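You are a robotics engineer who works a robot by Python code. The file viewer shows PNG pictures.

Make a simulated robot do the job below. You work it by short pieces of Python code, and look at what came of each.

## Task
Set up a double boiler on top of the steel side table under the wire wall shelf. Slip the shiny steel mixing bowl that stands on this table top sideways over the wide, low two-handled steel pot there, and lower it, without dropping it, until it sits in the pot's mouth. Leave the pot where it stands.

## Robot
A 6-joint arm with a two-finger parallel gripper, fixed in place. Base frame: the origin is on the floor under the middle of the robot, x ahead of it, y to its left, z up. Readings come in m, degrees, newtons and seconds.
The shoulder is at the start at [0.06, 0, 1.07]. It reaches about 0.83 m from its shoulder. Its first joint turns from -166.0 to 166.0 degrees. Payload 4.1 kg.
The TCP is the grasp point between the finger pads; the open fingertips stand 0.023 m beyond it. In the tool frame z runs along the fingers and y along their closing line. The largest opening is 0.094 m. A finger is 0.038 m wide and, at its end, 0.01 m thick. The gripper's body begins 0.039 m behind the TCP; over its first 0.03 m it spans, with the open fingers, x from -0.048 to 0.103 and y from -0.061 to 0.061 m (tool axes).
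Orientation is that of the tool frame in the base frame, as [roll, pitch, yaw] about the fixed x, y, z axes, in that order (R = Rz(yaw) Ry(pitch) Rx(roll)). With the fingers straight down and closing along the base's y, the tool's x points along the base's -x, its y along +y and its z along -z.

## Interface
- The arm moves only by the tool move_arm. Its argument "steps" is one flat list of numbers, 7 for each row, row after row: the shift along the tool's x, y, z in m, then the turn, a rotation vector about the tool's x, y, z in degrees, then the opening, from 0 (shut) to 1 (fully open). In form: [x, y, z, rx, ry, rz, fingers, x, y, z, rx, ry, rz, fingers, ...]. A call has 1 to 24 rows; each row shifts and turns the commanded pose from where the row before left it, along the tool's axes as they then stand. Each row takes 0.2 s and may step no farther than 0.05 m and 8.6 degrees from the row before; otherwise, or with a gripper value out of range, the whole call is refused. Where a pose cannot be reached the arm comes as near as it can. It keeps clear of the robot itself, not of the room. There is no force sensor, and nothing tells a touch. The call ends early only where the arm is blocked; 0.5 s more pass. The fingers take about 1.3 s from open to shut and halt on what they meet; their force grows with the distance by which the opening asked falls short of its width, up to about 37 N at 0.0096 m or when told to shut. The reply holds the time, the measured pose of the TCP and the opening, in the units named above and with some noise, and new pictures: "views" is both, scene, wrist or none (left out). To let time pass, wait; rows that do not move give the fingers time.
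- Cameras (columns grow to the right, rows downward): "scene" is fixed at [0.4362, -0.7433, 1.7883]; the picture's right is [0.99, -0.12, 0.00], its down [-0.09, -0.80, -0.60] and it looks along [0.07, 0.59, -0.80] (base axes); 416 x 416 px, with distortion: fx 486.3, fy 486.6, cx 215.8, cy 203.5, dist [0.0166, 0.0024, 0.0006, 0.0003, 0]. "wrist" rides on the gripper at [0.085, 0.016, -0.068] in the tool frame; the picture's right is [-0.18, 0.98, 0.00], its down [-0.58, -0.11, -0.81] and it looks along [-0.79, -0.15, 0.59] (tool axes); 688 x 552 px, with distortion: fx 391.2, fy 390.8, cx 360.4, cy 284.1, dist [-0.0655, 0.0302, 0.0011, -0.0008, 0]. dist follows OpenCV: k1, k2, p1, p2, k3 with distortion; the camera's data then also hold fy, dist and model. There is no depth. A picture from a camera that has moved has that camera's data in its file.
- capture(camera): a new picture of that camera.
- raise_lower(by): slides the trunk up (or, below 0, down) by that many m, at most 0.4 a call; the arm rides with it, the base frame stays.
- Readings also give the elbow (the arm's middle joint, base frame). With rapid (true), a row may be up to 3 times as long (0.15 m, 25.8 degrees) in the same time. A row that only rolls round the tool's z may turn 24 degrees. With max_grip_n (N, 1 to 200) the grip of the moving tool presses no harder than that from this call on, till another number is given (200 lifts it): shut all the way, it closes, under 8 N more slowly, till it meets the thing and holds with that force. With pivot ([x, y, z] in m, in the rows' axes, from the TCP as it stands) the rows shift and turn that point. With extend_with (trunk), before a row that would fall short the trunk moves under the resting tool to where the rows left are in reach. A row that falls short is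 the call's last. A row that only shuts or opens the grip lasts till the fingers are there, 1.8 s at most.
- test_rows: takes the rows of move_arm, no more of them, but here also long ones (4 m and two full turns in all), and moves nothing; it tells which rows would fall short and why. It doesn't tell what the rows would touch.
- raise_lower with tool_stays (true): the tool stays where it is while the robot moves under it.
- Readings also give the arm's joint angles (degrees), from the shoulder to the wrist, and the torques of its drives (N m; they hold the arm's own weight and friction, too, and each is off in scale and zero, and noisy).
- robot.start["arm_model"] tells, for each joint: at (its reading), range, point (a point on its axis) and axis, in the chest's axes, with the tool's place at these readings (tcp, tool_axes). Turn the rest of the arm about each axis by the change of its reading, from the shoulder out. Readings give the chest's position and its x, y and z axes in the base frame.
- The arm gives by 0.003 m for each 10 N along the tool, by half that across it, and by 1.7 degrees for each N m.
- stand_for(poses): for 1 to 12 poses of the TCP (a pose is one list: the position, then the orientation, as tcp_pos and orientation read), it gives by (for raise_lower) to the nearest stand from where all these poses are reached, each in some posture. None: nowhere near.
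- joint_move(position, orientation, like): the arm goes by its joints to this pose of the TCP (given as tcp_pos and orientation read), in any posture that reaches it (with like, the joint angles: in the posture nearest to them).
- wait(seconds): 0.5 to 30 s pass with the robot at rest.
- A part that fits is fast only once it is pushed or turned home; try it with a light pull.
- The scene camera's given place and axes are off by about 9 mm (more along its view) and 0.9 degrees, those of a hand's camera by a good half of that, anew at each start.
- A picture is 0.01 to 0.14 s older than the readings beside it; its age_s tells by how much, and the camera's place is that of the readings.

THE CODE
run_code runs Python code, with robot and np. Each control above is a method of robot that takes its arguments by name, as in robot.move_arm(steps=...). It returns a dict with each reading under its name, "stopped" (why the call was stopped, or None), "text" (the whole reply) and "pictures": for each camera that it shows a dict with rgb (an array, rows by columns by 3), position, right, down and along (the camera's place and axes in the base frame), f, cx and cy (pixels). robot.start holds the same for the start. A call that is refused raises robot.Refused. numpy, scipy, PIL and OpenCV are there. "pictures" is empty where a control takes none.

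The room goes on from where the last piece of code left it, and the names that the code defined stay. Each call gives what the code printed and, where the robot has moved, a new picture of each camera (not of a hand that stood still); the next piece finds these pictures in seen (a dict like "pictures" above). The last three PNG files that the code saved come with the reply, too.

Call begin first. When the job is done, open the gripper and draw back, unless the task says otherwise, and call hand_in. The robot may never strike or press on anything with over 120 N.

Request:
begin()

```text
The code runs in /workdir/runs/start0.
time_s: 0.0
tcp_pos: [0.3923, -0.1959, 1.2022]
orientation: [179.9, 0.1, 180.0]
grip_width: 0.0938
joint angles: [30.4, 1.9, 0.0, 94.6, 0.0, 83.5, -30.4]
joint torques: [0.22, -10.13, -0.64, -7.09, -0.06, 0.08, -0.02]
elbow: [0.0987, -0.0237, 1.3812]
trunk travel left (down, up): [-0.5, 0.09]
chest position: [0.0005, 0.0005, 1.0699]
chest axes: [[1.0, 0.0, 0.0], [0.0, 1.0, 0.0], [0.0, 0.0, 1.0]]
at 0 s; pictures: scene, wrist
```

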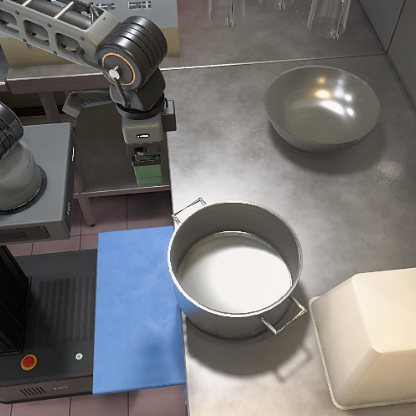

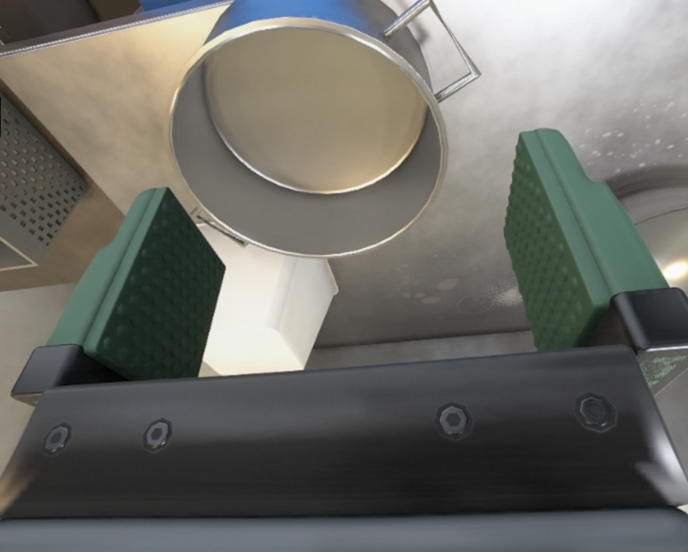

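```python
import json, cv2
from PIL import Image
s=robot.start
for k,v in s.items():
    if k=='pictures':
        for c,p in v.items():
            print(c,{a:(b if a!='rgb' else b.shape) for a,b in p.items()})
    else: print(k,v)
def up(rgb,name,f=2.5,box=None):
    im=Image.fromarray(np.asarray(rgb).astype(np.uint8))
    if box: im=im.crop(box)
    im=im.resize((int(im.width*f),int(im.height*f)),Image.LANCZOS); im.save(name)
up(s['pictures']['scene']['rgb'],'a.png',3)
up(s['pictures']['wrist']['rgb'],'b.png',2)
```

```text
stopped None
text time_s: 0.0
tcp_pos: [0.3923, -0.1959, 1.2022]
orientation: [179.9, 0.1, 180.0]
grip_width: 0.0938
joint angles: [30.4, 1.9, 0.0, 94.6, 0.0, 83.5, -30.4]
joint torques: [0.22, -10.13, -0.64, -7.09, -0.06, 0.08, -0.02]
elbow: [0.0987, -0.0237, 1.3812]
trunk travel left (down, up): [-0.5, 0.09]
chest position: [0.0005, 0.0005, 1.0699]
chest axes: [[1.0, 0.0, 0.0], [0.0, 1.0, 0.0], [0.0, 0.0, 1.0]]
time_s 0.0
tcp_pos [0.3923, -0.1959, 1.2022]
orientation [179.9, 0.1, 180.0]
grip_width 0.0938
joint angles [30.4, 1.9, 0.0, 94.6, 0.0, 83.5, -30.4]
joint torques [0.22, -10.13, -0.64, -7.09, -0.06, 0.08, -0.02]
elbow [0.0987, -0.0237, 1.3812]
trunk travel left (down, up) [-0.5, 0.09]
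chest position [0.0005, 0.0005, 1.0699]
chest axes [[1.0, 0.0, 0.0], [0.0, 1.0, 0.0], [0.0, 0.0, 1.0]]
scene {'position': array([ 0.4362, -0.7433,  1.7883]), 'right': array([ 0.9934, -0.115 ,  0.    ]), 'down': array([-0.0923, -0.7971, -0.5968]), 'along': array([ 0.0687,  0.5928, -0.8024]), 'f': 486.3, 'cx': 215.8, 'cy': 203.5, 'fy': 486.6, 'dist': array([0.0166, 0.0024, 0.0006, 0.0003, 0.    ]), 'model': 'radial', 'age_s': 0.035, 'rgb': (416, 416, 3)}
wrist {'position': array([ 0.3069, -0.1793,  1.2683]), 'right': array([0.1822, 0.9833, 0.0011]), 'down': array([ 0.5814, -0.1086,  0.8063]), 'along': array([ 0.7929, -0.1463, -0.5914]), 'f': 391.2, 'cx': 360.4, 'cy': 284.1, 'fy': 390.8, 'dist': array([-0.0655,  0.0302,  0.0011, -0.0008,  0.    ]), 'model': 'radial', 'age_s': 0.046, 'rgb': (552, 688, 3)}
arm_model {'at': [30.42, 1.9, 0.0, 94.64, 0.0, 83.46, -30.41], 'range': [[-164.0, 164.0], [-84.0, 118.0], [0.0, 0.0], [2.0, 147.0], [-164.0, 164.0], [-115.0, 115.0], [-172.0, 172.0]], 'point': [[0.06, 0.0, -0.1608], [0.06, 0.0, 0.0001], [0.0627, -0.0016, 0.0937], [0.1002, -0.0236, 0.3109], [0.1961, -0.0799, 0.3346], [0.3923, -0.1951, 0.3085], [0.3923, -0.1951, 0.2385]], 'axis': [[0.0, 0.0, -1.0], [0.5063, 0.8624, 0.0], [0.0, 0.0, 0.0], [0.5063, 0.8624, 0.0], [0.8568, -0.503, -0.114], [0.5063, 0.8624, 0.0], [-0.0001, 0.0001, -1.0]], 'slides': [False, False, False, False, False, False, False], 'tcp': [0.3923, -0.1951, 0.1315], 'tool_axes': [[-1.0, 0.0, 0.0001], [0.0, 1.0, 0.0001], [-0.0001, 0.0001, -1.0]]}
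at 0 s; pictures: a.png, b.png
```

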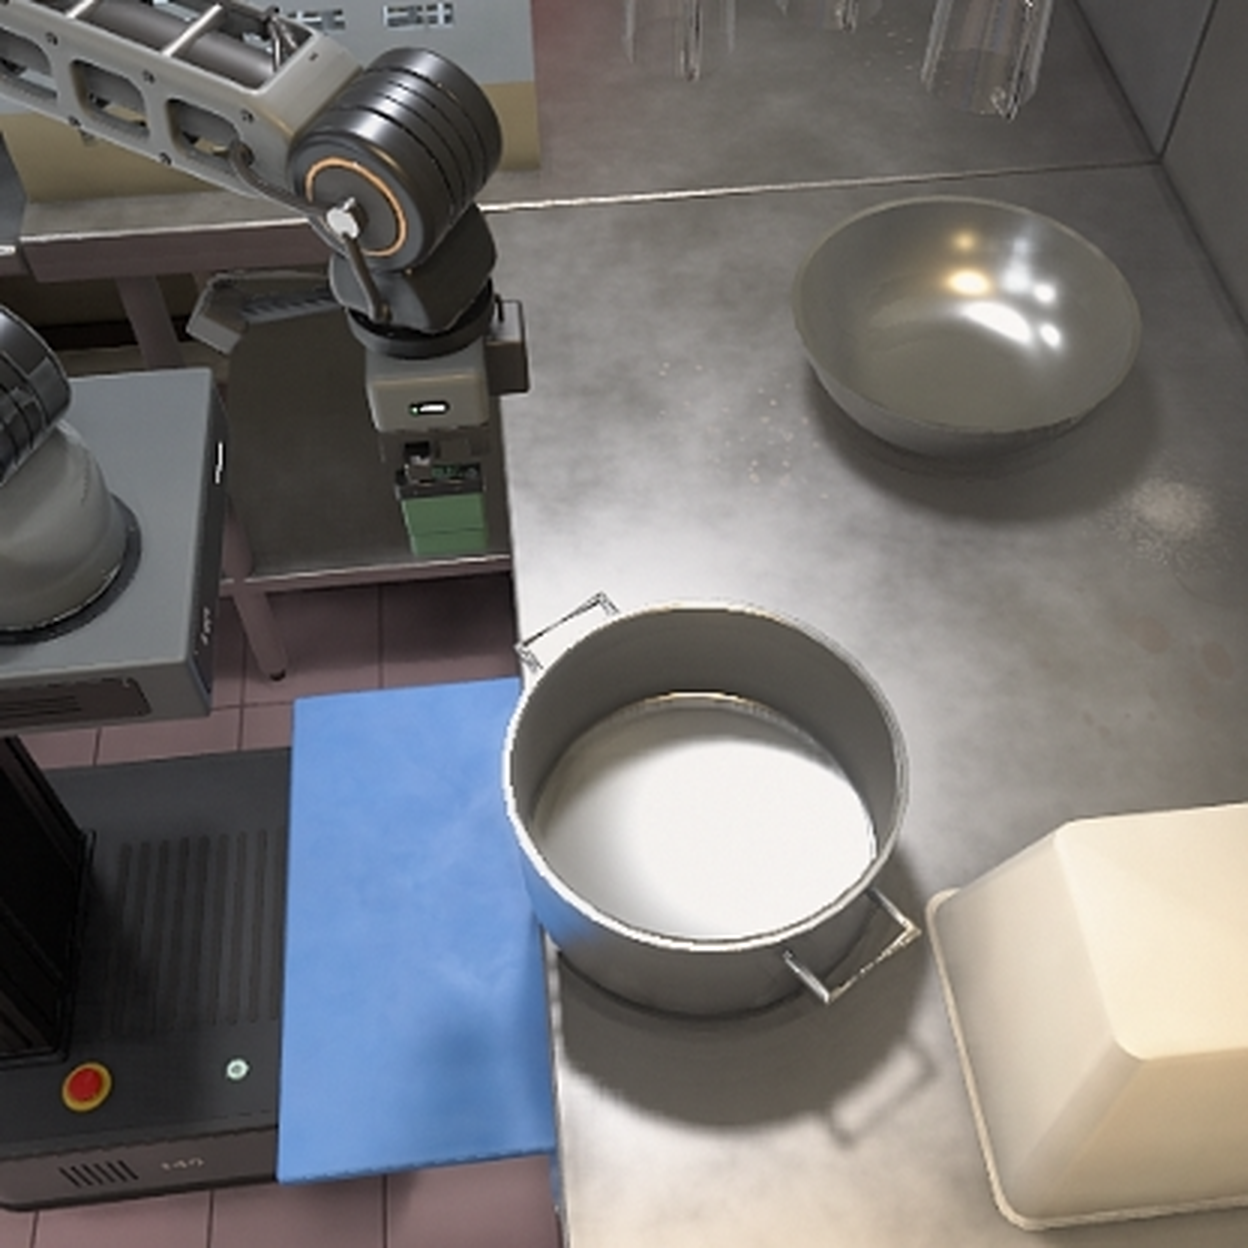

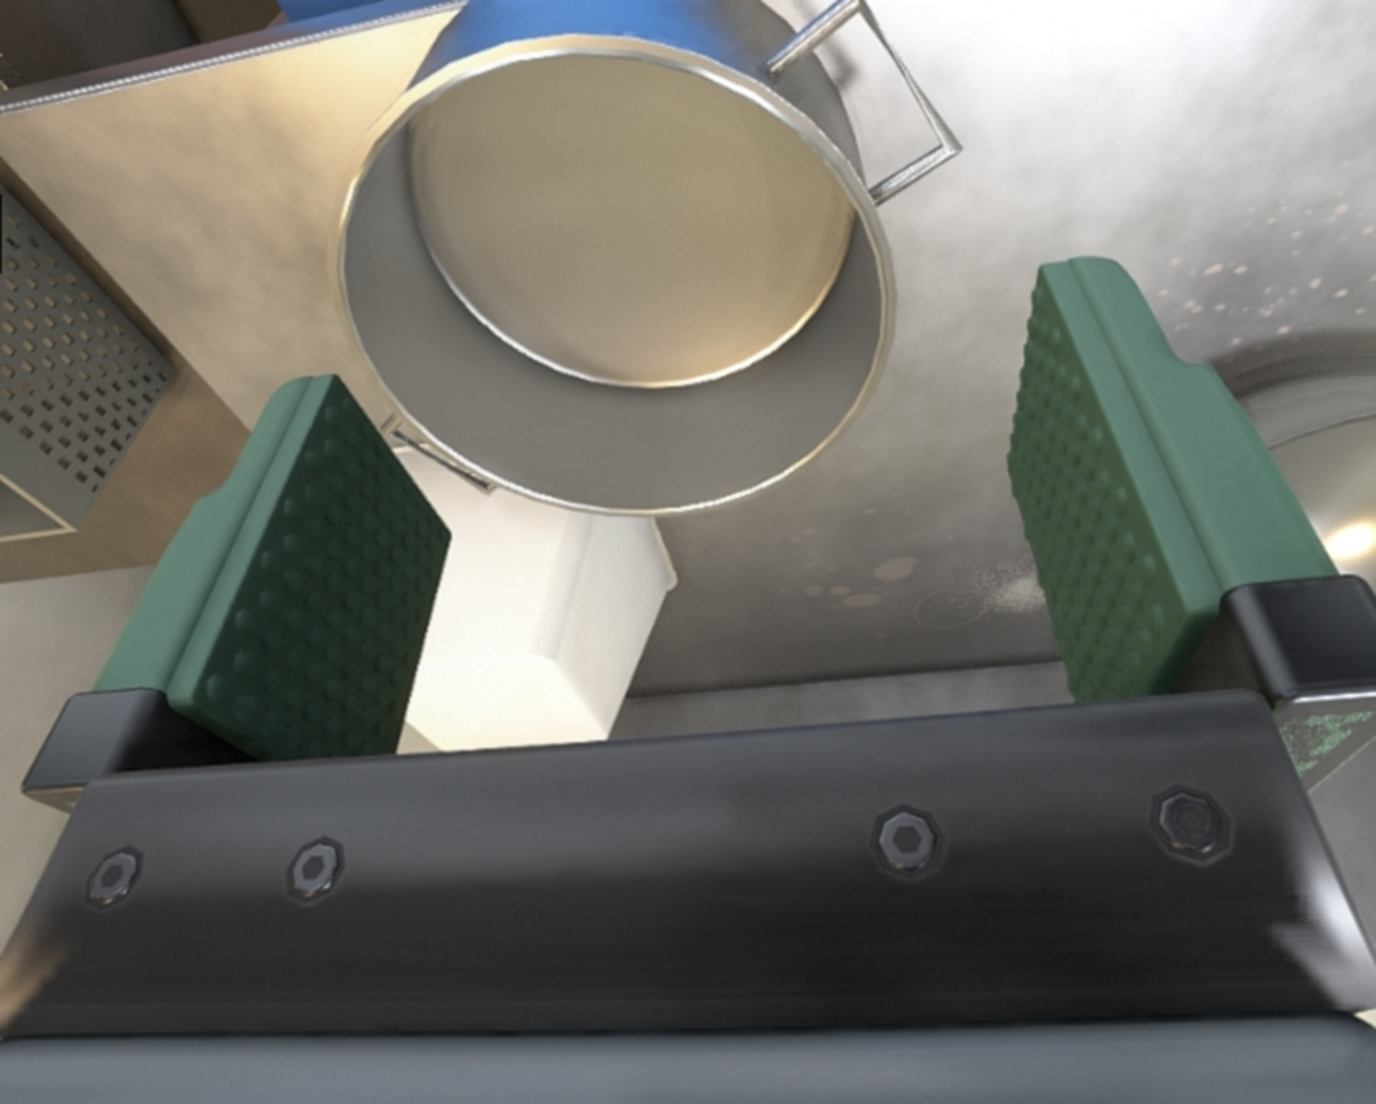

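```python
from scipy.spatial.transform import Rotation as Rot
from scipy.optimize import least_squares
def KD(p): return np.array([[p['f'],0,p['cx']],[0,p['fy'],p['cy']],[0,0,1.]]),np.array(p['dist'],float)
def Rc(p): return np.array([p['right'],p['down'],p['along']],float)
def ray(p,uv):
    K,D=KD(p); uv=np.array(uv,float).reshape(-1,1,2)
    n=cv2.undistortPoints(uv,K,D).reshape(-1,2)
    d=np.c_[n,np.ones(len(n))]@Rc(p); return d/np.linalg.norm(d,axis=1)[:,None]
def proj(p,X):
    K,D=KD(p); X=np.array(X,float).reshape(-1,3)
    c=(X-p['position'])@Rc(p).T
    return cv2.projectPoints(c,np.zeros(3),np.zeros(3),K,D)[0].reshape(-1,2)
def onz(p,uv,z):
    d=ray(p,uv); t=(z-p['position'][2])/d[:,2]; return p['position']+d*t[:,None]
def tri(obs):
    A=np.zeros((3,3));b=np.zeros(3)
    for p,uv in obs:
        d=ray(p,uv)[0];M=np.eye(3)-np.outer(d,d);A+=M;b+=M@p['position']
    X=np.linalg.solve(A,b)
    return X,[np.round(proj(p,X)[0]-uv,1) for p,uv in obs]
def fitc(obs,x0):
    def f(x):
        return np.concatenate([np.linalg.norm(onz(p,uv,x[2])[:,:2]-x[:2],axis=1)-x[3] for p,uv in obs])
    r=least_squares(f,x0); return r.x,np.round(r.fun*1000,1)
S0=s['pictures']['scene'];W0=s['pictures']['wrist']
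ps=(np.array([(504,775),(700,601),(909,775),(710,950),(560,660),(850,660),(850,895),(570,900)])+.5)/3-.5
pw=(np.array([(332,260),(590,35),(896,290),(640,517),(400,100),(800,108),(800,464),(420,440)])+.5)/2-.5
print(fitc([(S0,ps),(W0,pw)],[.55,-.25,1.0,.12]))
for a,b in [((603,597),(958,150)),((917,932),(492,488)),((829,998),(385,425)),((520,650),(860,3))]:
    print(tri([(S0,(np.array(a)+.5)/3-.5),(W0,(np.array(b)+.5)/2-.5)]))
pb=(np.array([(793,300),(950,196),(1141,325),(990,433),(850,222),(1080,232),(1100,395),(850,390)])+.5)/3-.5
for z in (.9,.93,.96,1.0):
    P=onz(S0,pb,z); r=least_squares(lambda x:np.linalg.norm(P[:,:2]-x[:2],axis=1)-x[2],[.8,.1,.1]);print(z,r.x)
for z in (.85,.9):
    print(onz(S0,np.array([(1160,163),(490,210),(570,1240),(1248,330)])/3,z))
```

```text
(array([ 0.52628141, -0.26549769,  0.9679916 ,  0.12856051]), array([-0.5,  5.8,  5.5, -1.9, -2. ,  4.5, -1.5, -3.4,  1.1,  1.5, -2.9,
       -2.7,  2.4,  0.7, -8.9,  2.5]))
(array([ 0.47447487, -0.10931677,  0.94824438]), [array([-1. ,  1.3]), array([2.9, 3.5])])
(array([ 0.64274097, -0.38511544,  0.93908533]), [array([-1.5,  1.8]), array([2.5, 2.5])])
(array([ 0.57888825, -0.42191083,  0.94167633]), [array([-2.2,  1.9]), array([3.4, 3.4])])
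(array([ 0.41317835, -0.14773918,  0.94936388]), [array([-0.6,  0.5]), array([1.3, 2.2])])
0.9 [0.83476188 0.21994124 0.15401319]
0.93 [0.8213015 0.1874103 0.1488118]
0.96 [0.80784112 0.15487935 0.14361041]
1.0 [0.78989394 0.11150476 0.13667522]
[[ 1.10911046  0.46152118  0.85      ]
 [ 0.41697503  0.46656101  0.85      ]
 [ 0.41536292 -0.51597494  0.85      ]
 [ 1.10966695  0.20904441  0.85      ]]
[[ 1.0732525   0.39731883  0.9       ]
 [ 0.41799949  0.40209011  0.9       ]
 [ 0.41647328 -0.5280886   0.9       ]
 [ 1.07377934  0.15829601  0.9       ]]
at 0 s; pictures: none, as the robot has not moved
```

```python
def Rof(o): return Rot.from_euler('xyz',o,degrees=True).as_matrix()
def Eof(R): return Rot.from_matrix(R).as_euler('xyz',degrees=True)
cur={'p':np.array(s['tcp_pos']),'R':Rof([180,0,180]),'g':1.0}
last=s
def mkrows(wps,p0=None,R0=None,g=None,v=0.03,w=6):
    p=cur['p'].copy() if p0 is None else np.array(p0); R=cur['R'].copy() if R0 is None else R0
    g=cur['g'] if g is None else g
    rows=[];poses=[]
    for (p1,R1) in wps:
        p1=np.array(p1,float)
        rv=Rot.from_matrix(R.T@R1).as_rotvec()
        n=max(1,int(np.ceil(max(np.linalg.norm(p1-p)/v,np.degrees(np.linalg.norm(rv))/w)-1e-6)))
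        dp=(p1-p)/n; dR=Rot.from_rotvec(rv/n).as_matrix()
        for i in range(n):
            rows.append(list(R.T@dp)+list(np.degrees(rv/n))+[g]); p=p+dp; R=R@dR; poses.append((p.copy(),R.copy()))
    return rows,poses
def show(r):
    print('t',r['time_s'],'tcp',r['tcp_pos'],r['orientation'],'w',r['grip_width'],'stop',r['stopped'])
    print('  q',r['joint angles'],'tq',r['joint torques'],'elb',r['elbow'],'trunk',r['trunk travel left (down, up)'])
    print('  err mm',np.round((np.array(r['tcp_pos'])-cur['p'])*1000,1),'deg',np.round(Rot.from_matrix(Rof(r['orientation'])@cur['R'].T).as_rotvec(degrees=True),2))
def go(wps,g=None,v=0.03,w=6,views='none',**kw):
    global last
    if g is not None: cur['g']=g
    rows,poses=mkrows(wps,v=v,w=w)
    for i in range(0,len(rows),24):
        ch=rows[i:i+24]
        k=dict(kw)
        if views!='none' and i+24>=len(rows): k['views']=views
        r=robot.move_arm(steps=[float(x) for row in ch for x in row],**k); last=r
        cur['p'],cur['R']=poses[i+len(ch)-1]
        if r['stopped'] or np.linalg.norm(np.array(r['tcp_pos'])-cur['p'])>0.012:
            print('!!',r['text']); show(r); sync(r); return r
    show(r); return r
def sync(r):
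    cur['p']=np.array(r['tcp_pos']);cur['R']=Rof(r['orientation'])
def test(wps,**k):
    rows,_=mkrows(wps,v=10,w=170,**k)
    r=robot.test_rows(steps=[float(x) for row in rows for x in row]); print(r['text']); return r
def Rz(a): return Rot.from_euler('z',a,degrees=True).as_matrix()
def Ry(a): return Rot.from_euler('y',a,degrees=True).as_matrix()
def Rx(a): return Rot.from_euler('x',a,degrees=True).as_matrix()
RD=Rof([180,0,180])
def look(yaw,pitch): return Rz(yaw)@Ry(-pitch)@RD
wp=[([0.42,-0.196,1.2],look(10,60))]
test(wp)
r=go(wp,views='both'); W1=r['pictures']['wrist']
up(W1['rgb'][::-1,::-1],'a.png',1.6)
```

```text
every row is in reach
t 2.7 tcp [0.4202, -0.1955, 1.2003] [179.8, 60.0, -170.1] w 0.0938 stop None
  q [46.7, -10.2, 0.0, 122.8, 69.0, 51.0, -95.8] tq [0.82, -7.7, -0.68, -7.15, 0.61, 0.23, 0.04] elb [0.046, 0.0127, 1.3831] trunk [-0.5, 0.09]
  err mm [0.2 0.5 0.3] deg [0.1  0.02 0.07]
at 3 s; pictures: scene, wrist, a.png
```

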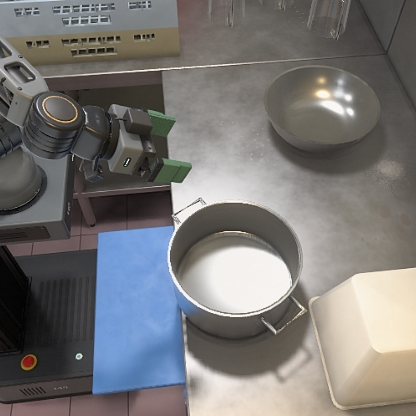

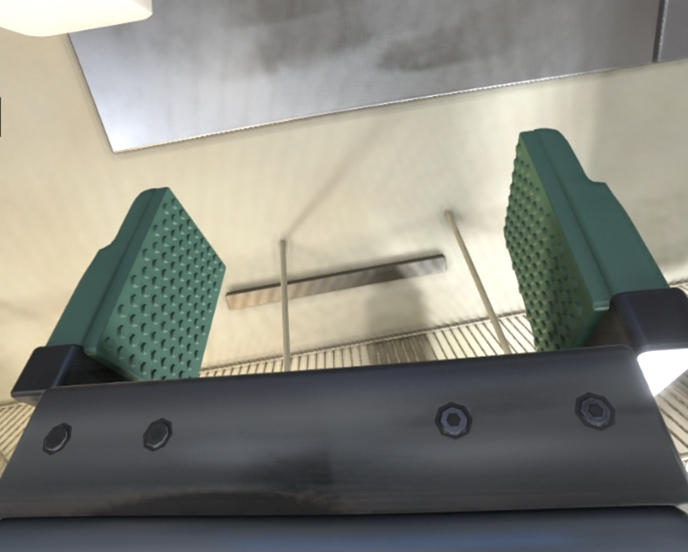

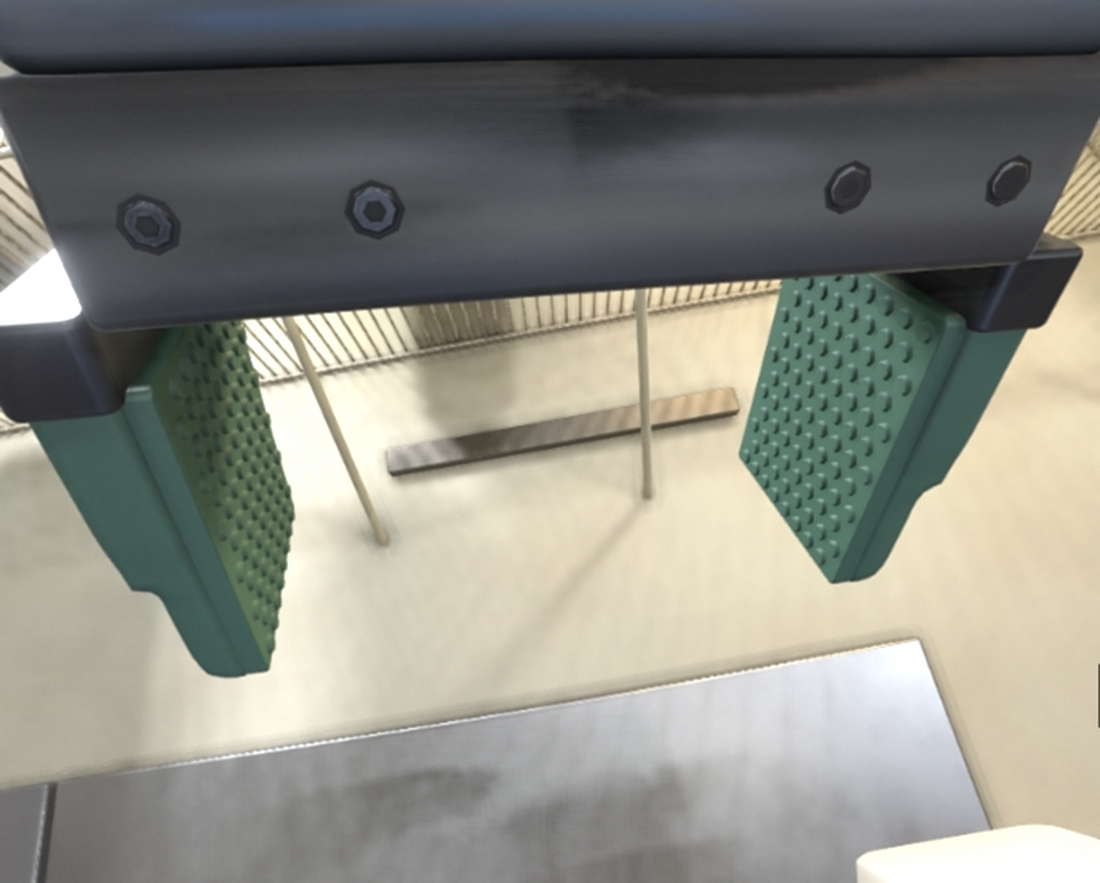

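```python
def onx(p,uv,x):
    d=ray(p,uv); t=(x-p['position'][0])/d[:,0]; return p['position']+d*t[:,None]
print(onx(W1,[(340,348),(283,241),(449,213),(114,152),(660,62),(228,300),(445,262)],1.12))
wp=[([0.50,0.0,1.17],look(25,0))]
test(wp)
r=go(wp,views='both'); W2=r['pictures']['wrist']
up(W2['rgb'],'a.png',2)
```

```text
[[ 1.12       -0.26231042  1.65436114]
 [ 1.12       -0.33229008  1.37155587]
 [ 1.12        0.02451236  1.37551601]
 [ 1.12       -0.60611656  1.13861592]
 [ 1.12        0.47217092  1.14632049]
 [ 1.12       -0.48303991  1.4808248 ]
 [ 1.12        0.00692476  1.48470725]]
every row is in reach
t 5.5 tcp [0.5003, 0.002, 1.1687] [-179.8, -0.2, -154.8] w 0.0938 stop None
  q [-0.2, 12.3, 0.0, 87.3, -0.2, 80.4, -24.9] tq [0.75, -12.35, -0.72, -7.01, 0.04, 0.02, -0.09] elb [0.1612, -0.0013, 1.3655] trunk [-0.5, 0.09]
  err mm [ 0.3  2.  -1.3] deg [-0.27  0.1   0.2 ]
at 6 s; pictures: scene, wrist, a.png
```

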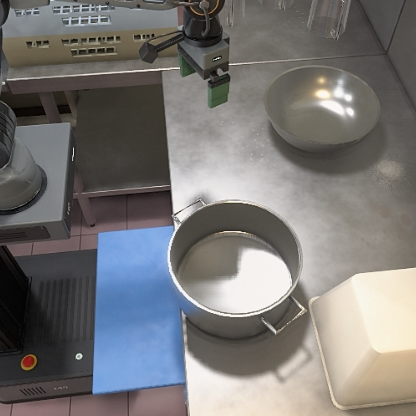

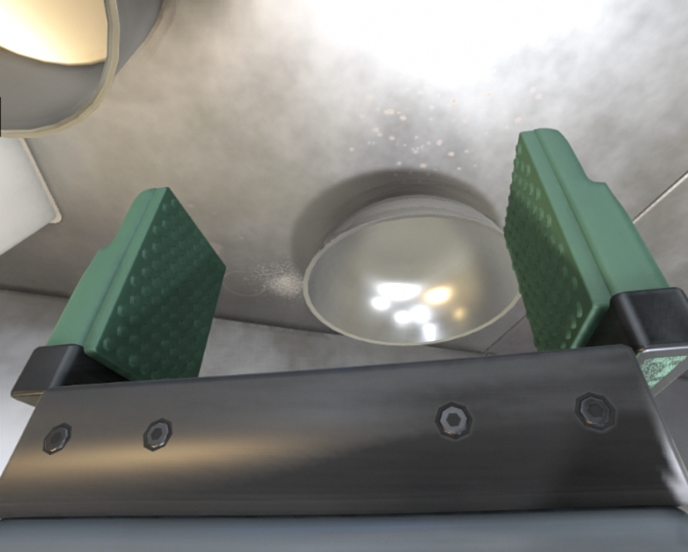

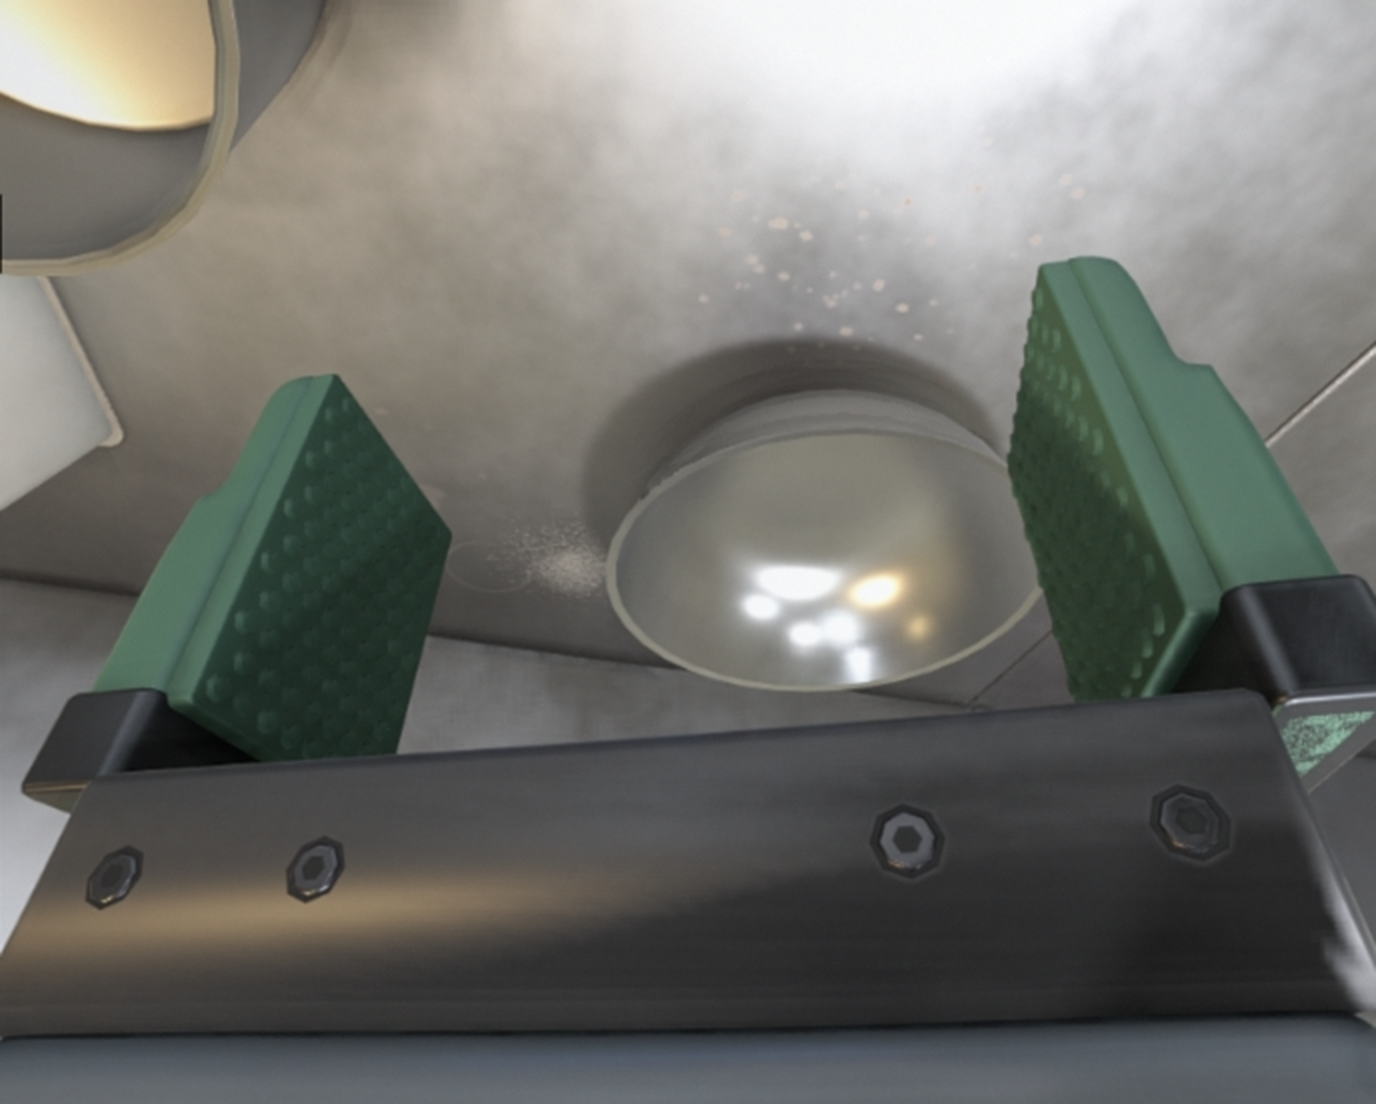

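```python
wp=[([0.64,0.13,1.15],look(20,-12))]
test(wp)
r=go(wp); r=robot.wait(seconds=0.5); W3=robot.capture(camera='wrist')['pictures']['wrist']
up(W3['rgb'],'a.png',2)
wp=[([0.56,0.10,1.05],look(25,0)),([0.56,0.10,0.92],look(25,10))]
test(wp)
r=go(wp); r=robot.wait(seconds=0.5); W4=robot.capture(camera='wrist')['pictures']['wrist']
up(W4['rgb'],'b.png',2)
```

```text
would fall short: row 1 (row 1: joint 5 at its end (1 is at the shoulder); short by 0.029 m and 2.0 degrees; no clear posture reaches the last pose from here; it does with the tool turned by [10.0, -28.0, 0.0] degrees about the base axes; with extend_with the robot looks for a place from which the rows are in reach)
!! time_s: 7.3
tcp_pos: [0.6185, 0.1127, 1.1526]
orientation: [-180.0, -9.9, -159.1]
grip_width: 0.0938
joint angles: [-11.9, 58.1, 0.0, 17.0, -1.7, 114.8, -9.6]
joint torques: [0.54, -20.6, -0.57, -5.79, 0.03, 0.16, -0.06]
elbow: [0.3368, 0.0572, 1.203]
out of reach, approached as far as the arm can: row 7 (row 7: joint 5 at its end (1 is at the shoulder); short by 0.029 m and 2.0 degrees)
joints allow a turn about the tool's z of: [180.0, -160.0]
trunk travel left (down, up): [-0.5, 0.09]
chest position: [0.0002, 0.0005, 1.07]
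chest axes: [[1.0, 0.0, 0.0003], [0.0, 1.0, 0.0], [-0.0003, 0.0, 1.0]]
t 7.3 tcp [0.6185, 0.1127, 1.1526] [-180.0, -9.9, -159.1] w 0.0938 stop None
  q [-11.9, 58.1, 0.0, 17.0, -1.7, 114.8, -9.6] tq [0.54, -20.6, -0.57, -5.79, 0.03, 0.16, -0.06] elb [0.3368, 0.0572, 1.203] trunk [-0.5, 0.09]
  err mm [-21.5 -17.3   2.6] deg [ 0.73 -1.97  0.9 ]
every row is in reach
t 10.4 tcp [0.559, 0.0984, 0.9191] [179.9, 9.7, -155.3] w 0.0938 stop None
  q [-10.3, 35.9, 0.0, 98.1, 4.2, 36.5, -17.5] tq [0.16, -17.0, -0.81, -5.83, -0.1, 0.0, -0.03] elb [0.2709, 0.036, 1.3004] trunk [-0.5, 0.09]
  err mm [-1.  -1.6 -0.9] deg [-0.04  0.31 -0.28]
at 11 s; pictures: scene, wrist, a.png, b.png
```

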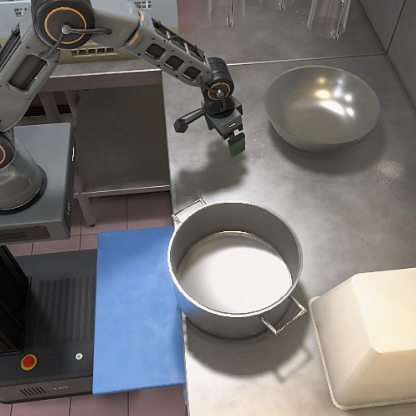

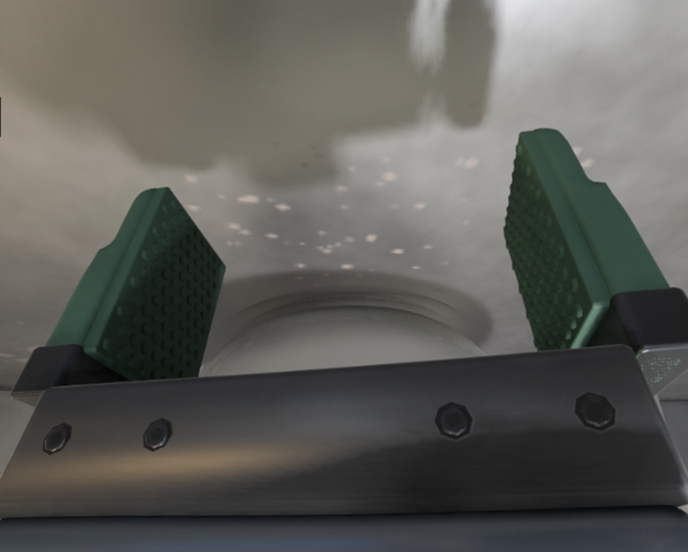

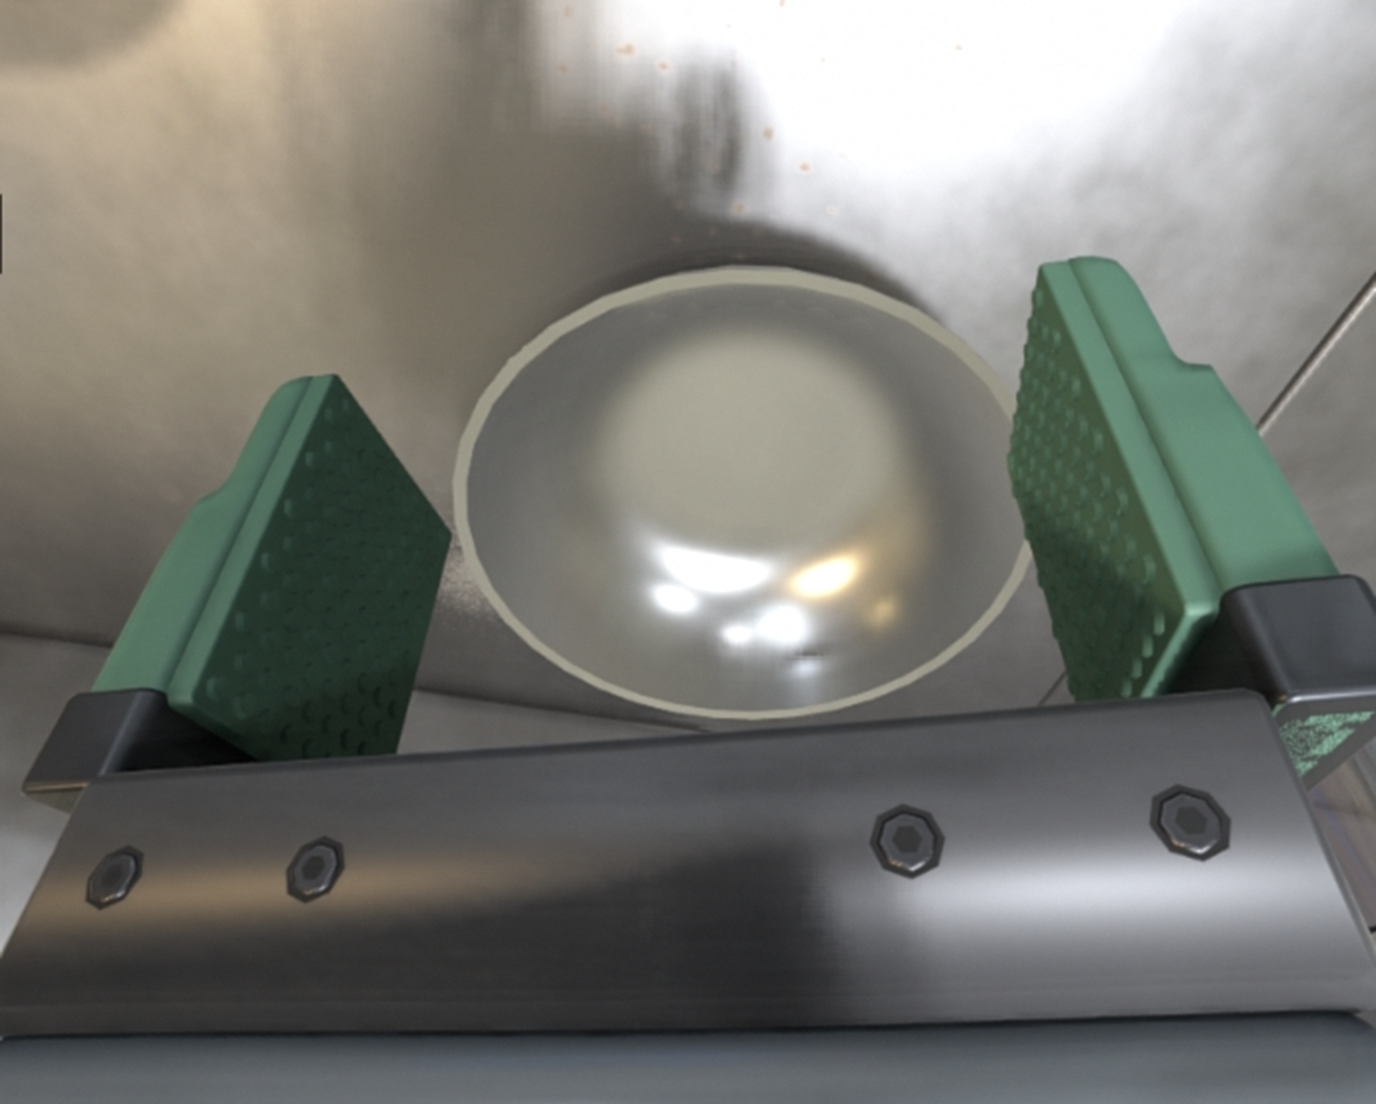

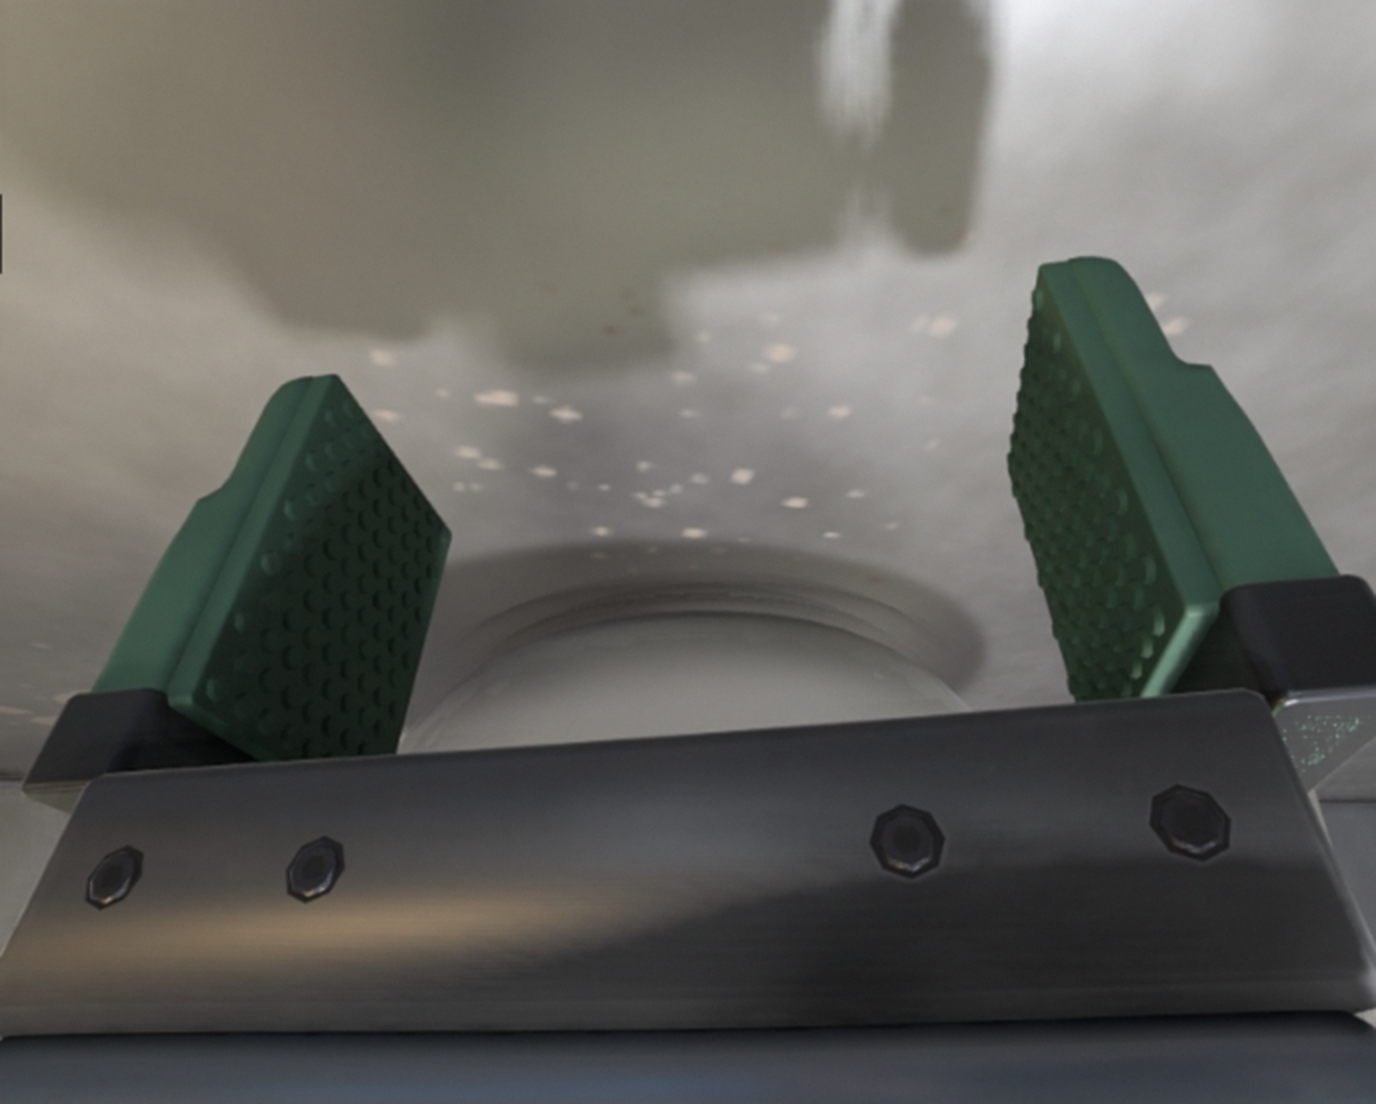

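```python
h=lambda a,f=2:(np.array(a,float)+.5)/f-.5
b2=h([(607,575),(830,429),(820,691),(680,470),(680,666),(960,443),(980,648)])
b3=h([(453,490),(745,266),(745,720),(550,325),(550,660),(940,322),(950,663)])
print(fitc([(W2,b2),(W3,b3)],[.82,.2,.93,.15]))
print(fitc([(S0,pb),(W2,b2),(W3,b3)],[.82,.2,.93,.15]))
for a,b,c in [((778,224),(626,50),(496,398)),((807,236),(663,66),(566,414)),((879,286),(768,133),(742,476)),((902,308),(805,167),(795,503)),((846,331),(739,208),(694,533))]:
    print(tri([(W2,h(a)),(W3,h(b)),(W4,h(c))]))
wp=[([0.56,0.10,0.96],look(25,32))]
t=test(wp)
r=go(wp); r=robot.wait(seconds=0.5); W5=robot.capture(camera='wrist')['pictures']['wrist']
up(W5['rgb'],'b.png',2)
```

```text
(array([0.80968662, 0.15389347, 0.93980758, 0.14659312]), array([-1. , -1.4, -0.8,  0.4, -0.4, -0.5, -1.2,  0.5,  1. ,  0.8,  0.8,
        0.2, -0.1,  1.6]))
(array([0.80492565, 0.15839155, 0.94690568, 0.14511631]), array([ -4.8,  13.9,   6.3,  -8.2,   2. ,  16.8,  -6.2, -11.8,   5. ,
         4.1,  -9.7,   8.1,  -1.8,   1.2, -12.9,   4.3,   1.8,  -4. ,
         4. ,   0.8,  -2.5,  -6.4]))
(array([0.61917633, 0.0615946 , 0.85071213]), [array([-0.5, -0.3]), array([-1. , -0.3]), array([2.9, 0.8])])
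(array([0.62201557, 0.07819397, 0.85074704]), [array([-0.9, -0.2]), array([-0.4, -0.4]), array([2.7, 0.8])])
(array([0.64001942, 0.12774471, 0.85065397]), [array([-0.5, -0.4]), array([-0.5,  0.2]), array([2. , 0.6])])
(array([0.65085767, 0.14718008, 0.85018409]), [array([-0.3,  0.1]), array([-0.8, -0. ]), array([ 1.9, -0.1])])
(array([0.67447022, 0.12152181, 0.85026494]), [array([-0.5,  0.1]), array([-0.3, -0.3]), array([1.5, 0.1])])
every row is in reach
t 12.3 tcp [0.5588, 0.0993, 0.9586] [-180.0, 31.9, -155.4] w 0.0938 stop None
  q [-8.2, 25.4, 0.0, 112.8, 38.5, 13.9, -51.7] tq [-0.36, -14.13, -0.78, -6.0, 0.14, -0.21, -0.05] elb [0.2244, 0.0256, 1.3352] trunk [-0.5, 0.09]
  err mm [-1.2 -0.7 -1.4] deg [-0.04  0.09 -0.4 ]
at 13 s; pictures: scene, wrist, b.png
```

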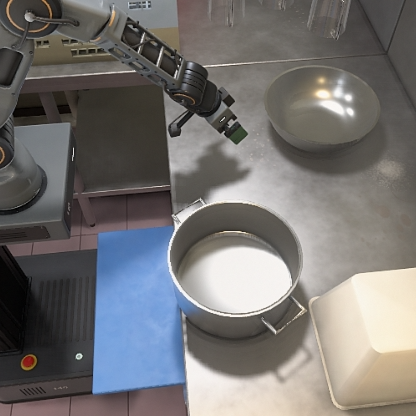

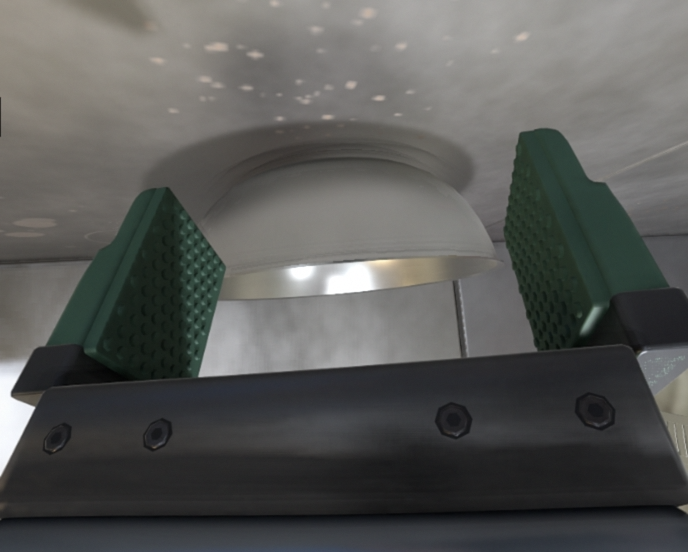

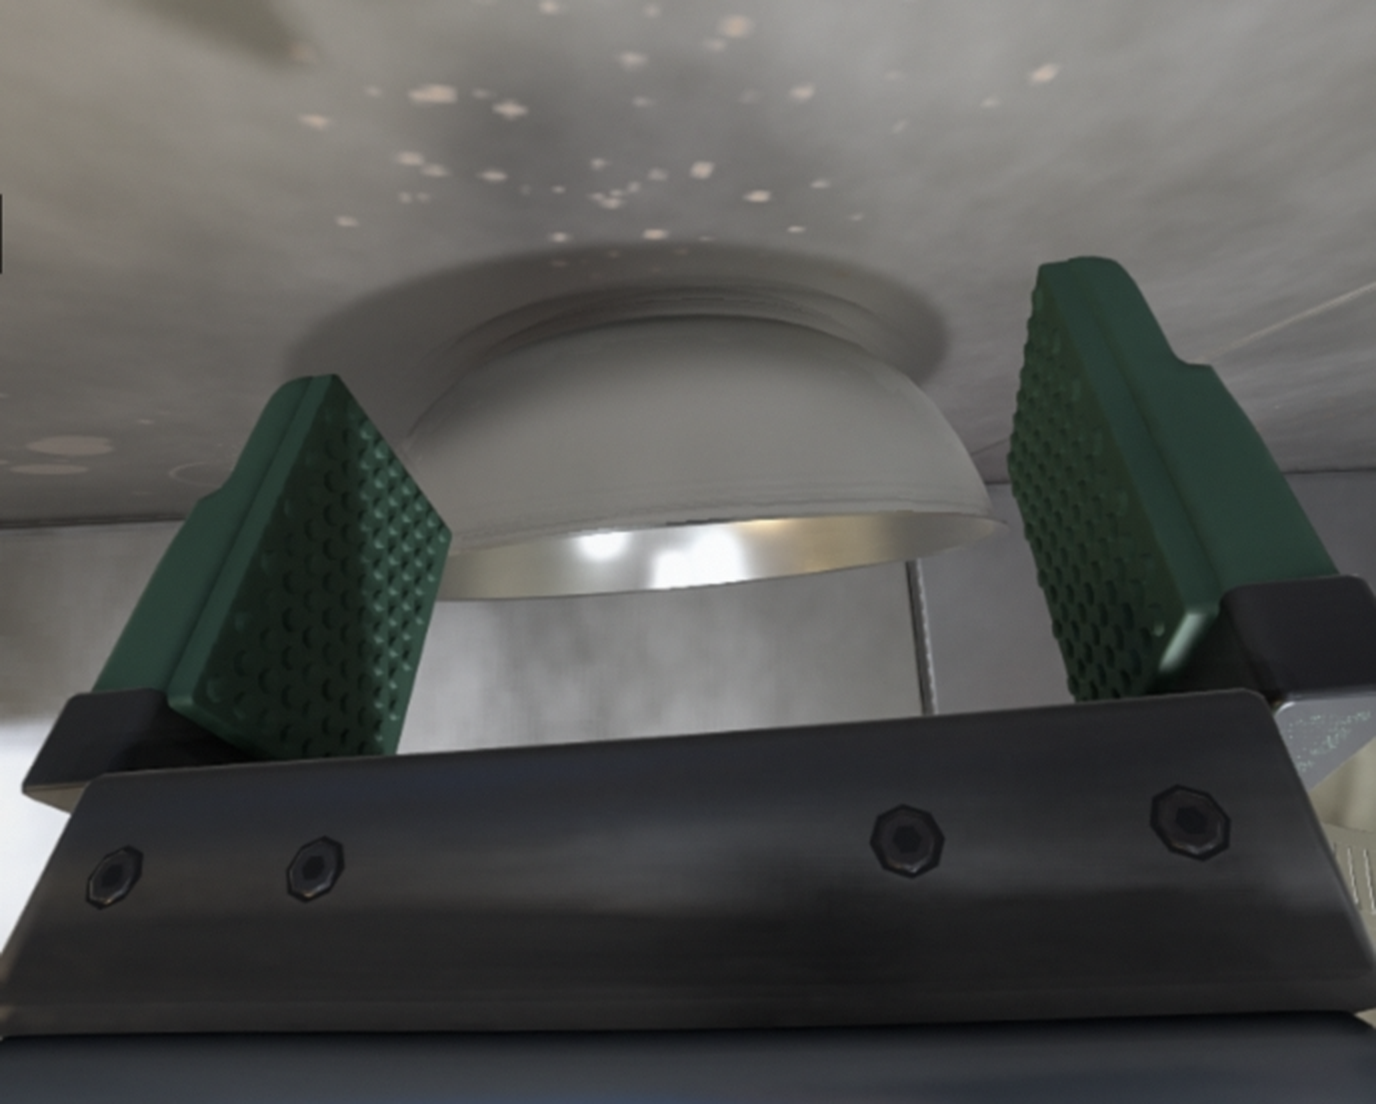

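```python
def cal(p,x):
    # x: rotvec (cam frame, rad), shift (cam frame)
    R=Rc(p); U,_,Vt=np.linalg.svd(R); R=U@Vt
    q=dict(p); R2=Rot.from_rotvec(x[:3]).as_matrix()@R
    q['right'],q['down'],q['along']=R2; q['position']=p['position']+x[3:6]@R; return q
spots=[((778,224),(626,50),(496,398),(434,94)),((807,236),(663,66),(566,414),(511,109)),((879,286),(768,133),(742,476),(703,169)),((902,308),(805,167),(795,503),(757,196)),((846,331),(739,208),(694,533),(655,234))]
pts=[[(W2,h(a)),(W3,h(b)),(W4,h(c)),(W5,h(d))] for a,b,c,d in spots]
pts[0].append((W0,h((1212,268))));pts[1].append((W0,h((1242,269))))
pts[2].append((W0,h((1341,291))))
for a,b in [((603,597),(958,150)),((917,932),(492,488)),((829,998),(385,425)),((520,650),(860,3))]:
    pts.append([(S0,h(a,3)),(W0,h(b))])
for o in pts: print(tri(o))
b5=h([(700,523),(700,589),(1006,525),(500,599),(900,562),(900,512)])
p2=h([(238,80),(200,205),(60,274),(130,262)])
def circ_res(p,uv,c):
    th=np.linspace(0,2*np.pi,721); P=proj(p,np.c_[c[0]+c[3]*np.cos(th),c[1]+c[3]*np.sin(th),np.full(721,c[2])])
    out=[]
    for u in uv:
        i=np.argmin(np.linalg.norm(P[:-1]-u,axis=1)); t=P[i+1]-P[i]; t/=np.linalg.norm(t)
        out.append(t[0]*(u-P[i])[1]-t[1]*(u-P[i])[0])
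    return np.array(out)
def F(x):
    cw,cs,B,P=x[:6],x[6:12],x[12:16],x[16:20]; X=x[20:].reshape(-1,3)
    C=lambda p: cal(p,cs if p['rgb'].shape[0]==416 else cw)
    res=[cw[:3]/np.radians(.4),cw[3:]/.003,cs[:3]/np.radians(.7),cs[3:]/.007]
    for o,Xi in zip(pts,X):
        for p,uv in o: res.append(proj(C(p),Xi)[0]-uv)
    for p,uv in [(S0,pb),(W2,b2),(W3,b3),(W5,b5)]: res.append(circ_res(C(p),uv,B))
    for p,uv in [(S0,ps),(W0,pw),(W2,p2)]: res.append(circ_res(C(p),uv,P))
    return np.concatenate(res)
x0=np.r_[np.zeros(12),.81,.154,.94,.147,.526,-.265,.968,.128,np.array([tri(o)[0] for o in pts]).ravel()]
sol=least_squares(F,x0,loss='soft_l1',x_scale=0.01,diff_step=None)
x=sol.x; print(np.degrees(x[:3]),x[3:6],np.degrees(x[6:9]),x[9:12]);print('bowl',x[12:16],'pot',x[16:20]);print(x[20:].reshape(-1,3));print(np.round(sol.fun,1))
cw,cs,B,P=x[:6],x[6:12],x[12:16],x[16:20]
sil=h([(1006,525),(990,512),(987,492),(975,465),(960,437),(940,408),(915,383),(885,362),(850,343),(410,432),(430,405),(460,380)])
q=cal(W5,cw)
for d in ray(q,sil):
    o=q['position']; t=-(o[:2]-B[:2])@d[:2]/(d[:2]@d[:2]); X=o+t*d; print(np.round([np.linalg.norm(X[:2]-B[:2]),X[2]],4))
up(W5['rgb'],'b.png',8,(420,160,540,290))
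```

```text
(array([0.61813902, 0.06180336, 0.85083411]), [array([ 0. , -1.1]), array([-0.6, -1.6]), array([ 3.4, -0.3]), array([4.9, 7.2]), array([-2.5,  0.1])])
(array([0.6206603 , 0.07846247, 0.85156933]), [array([-0.2, -0.8]), array([ 0., -2.]), array([3.4, 0.5]), array([5.3, 7.7]), array([-3.5, -0.2])])
(array([0.63605429, 0.12844753, 0.8569421 ]), [array([ 2.2, -0. ]), array([ 1.4, -2.4]), array([5.8, 6.5]), array([ 7.2, 13.7]), array([-12.3,  -3.6])])
(array([0.65182317, 0.14721356, 0.84797402]), [array([-0.9, -0.4]), array([-1.2,  0.3]), array([ 1.1, -2.4]), array([2.6, 3. ])])
(array([0.67544861, 0.12146709, 0.84815864]), [array([-1. , -0.3]), array([-0.5, -0. ]), array([ 1. , -2.1]), array([2.1, 2.8])])
(array([ 0.47447487, -0.10931677,  0.94824438]), [array([-1. ,  1.3]), array([2.9, 3.5])])
(array([ 0.64274097, -0.38511544,  0.93908533]), [array([-1.5,  1.8]), array([2.5, 2.5])])
(array([ 0.57888825, -0.42191083,  0.94167633]), [array([-2.2,  1.9]), array([3.4, 3.4])])
(array([ 0.41317835, -0.14773918,  0.94936388]), [array([-0.6,  0.5]), array([1.3, 2.2])])
[0.00348132 0.26488101 0.10250912] [0.00140143 0.00016561 0.00850012] [ 0.45982554  0.23706915 -0.67371548] [0.0066347  0.00142114 0.00917152]
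bowl [0.81128221 0.15274697 0.93884567 0.14426784] pot [ 0.53061438 -0.26918501  0.96250661  0.12799669]
[[ 0.62497127  0.06268907  0.84786323]
 [ 0.62763766  0.07913045  0.84811641]
 [ 0.64512865  0.12831931  0.8484328 ]
 [ 0.65590408  0.1471716   0.84816698]
 [ 0.6794297   0.12200586  0.84809153]
 [ 0.47880384 -0.11316193  0.94174986]
 [ 0.64465915 -0.38889091  0.93408469]
 [ 0.58066749 -0.42554795  0.93677298]
 [ 0.41912426 -0.14998933  0.94218756]]
[  0.    0.7   0.3   0.5   0.1   2.8   0.7   0.3  -1.    0.9   0.2   1.3
   0.1  -0.3  -0.6   0.3  -0.1  -0.3   0.1  -0.    1.5   0.8  -0.3  -0.1
  -0.1  -0.   -0.3  -0.1   0.4  -0.    0.2   0.3   0.2  -0.5  -0.    0.3
   0.1   0.2   0.2   0.4 -11.5  -3.8   0.2   0.1  -0.8   0.1  -0.3  -0.1
   0.7   0.    0.1   0.2   0.   -0.   -0.5  -0.    0.4  -0.1   0.   -0.
  -0.   -0.    0.   -0.   -0.   -0.   -0.7   0.6   0.3   0.4   1.2  -0.9
  -0.2  -0.2  -0.4  -0.    0.2   0.2  -1.3   0.5  -1.2  -0.8  -0.2  -0.7
  -0.2   0.6   0.2  -0.1  -0.8  -0.3   1.    0.3   0.1   0.    0.2   0.9
   0.1   0.6  -1.9  -1.1   0.    0.6   1.4   0.4   0.8   0.2  -0.8  -0.8
  -1.1   0.2  -1.   -0.1  -0.5   0.4  -0.2   1.4  -3.5   2.1   0.   -0.6
   0.1   1.3]
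[0.1412 0.9375]
[0.1357 0.9311]
[0.1355 0.9228]
[0.1322 0.9107]
[0.1277 0.8977]
[0.1211 0.8834]
[0.1121 0.8699]
[0.1004 0.8572]
[0.0861 0.8445]
[0.1158 0.8737]
[0.1072 0.861 ]
[0.0942 0.8485]
at 13 s; pictures: b.png
```

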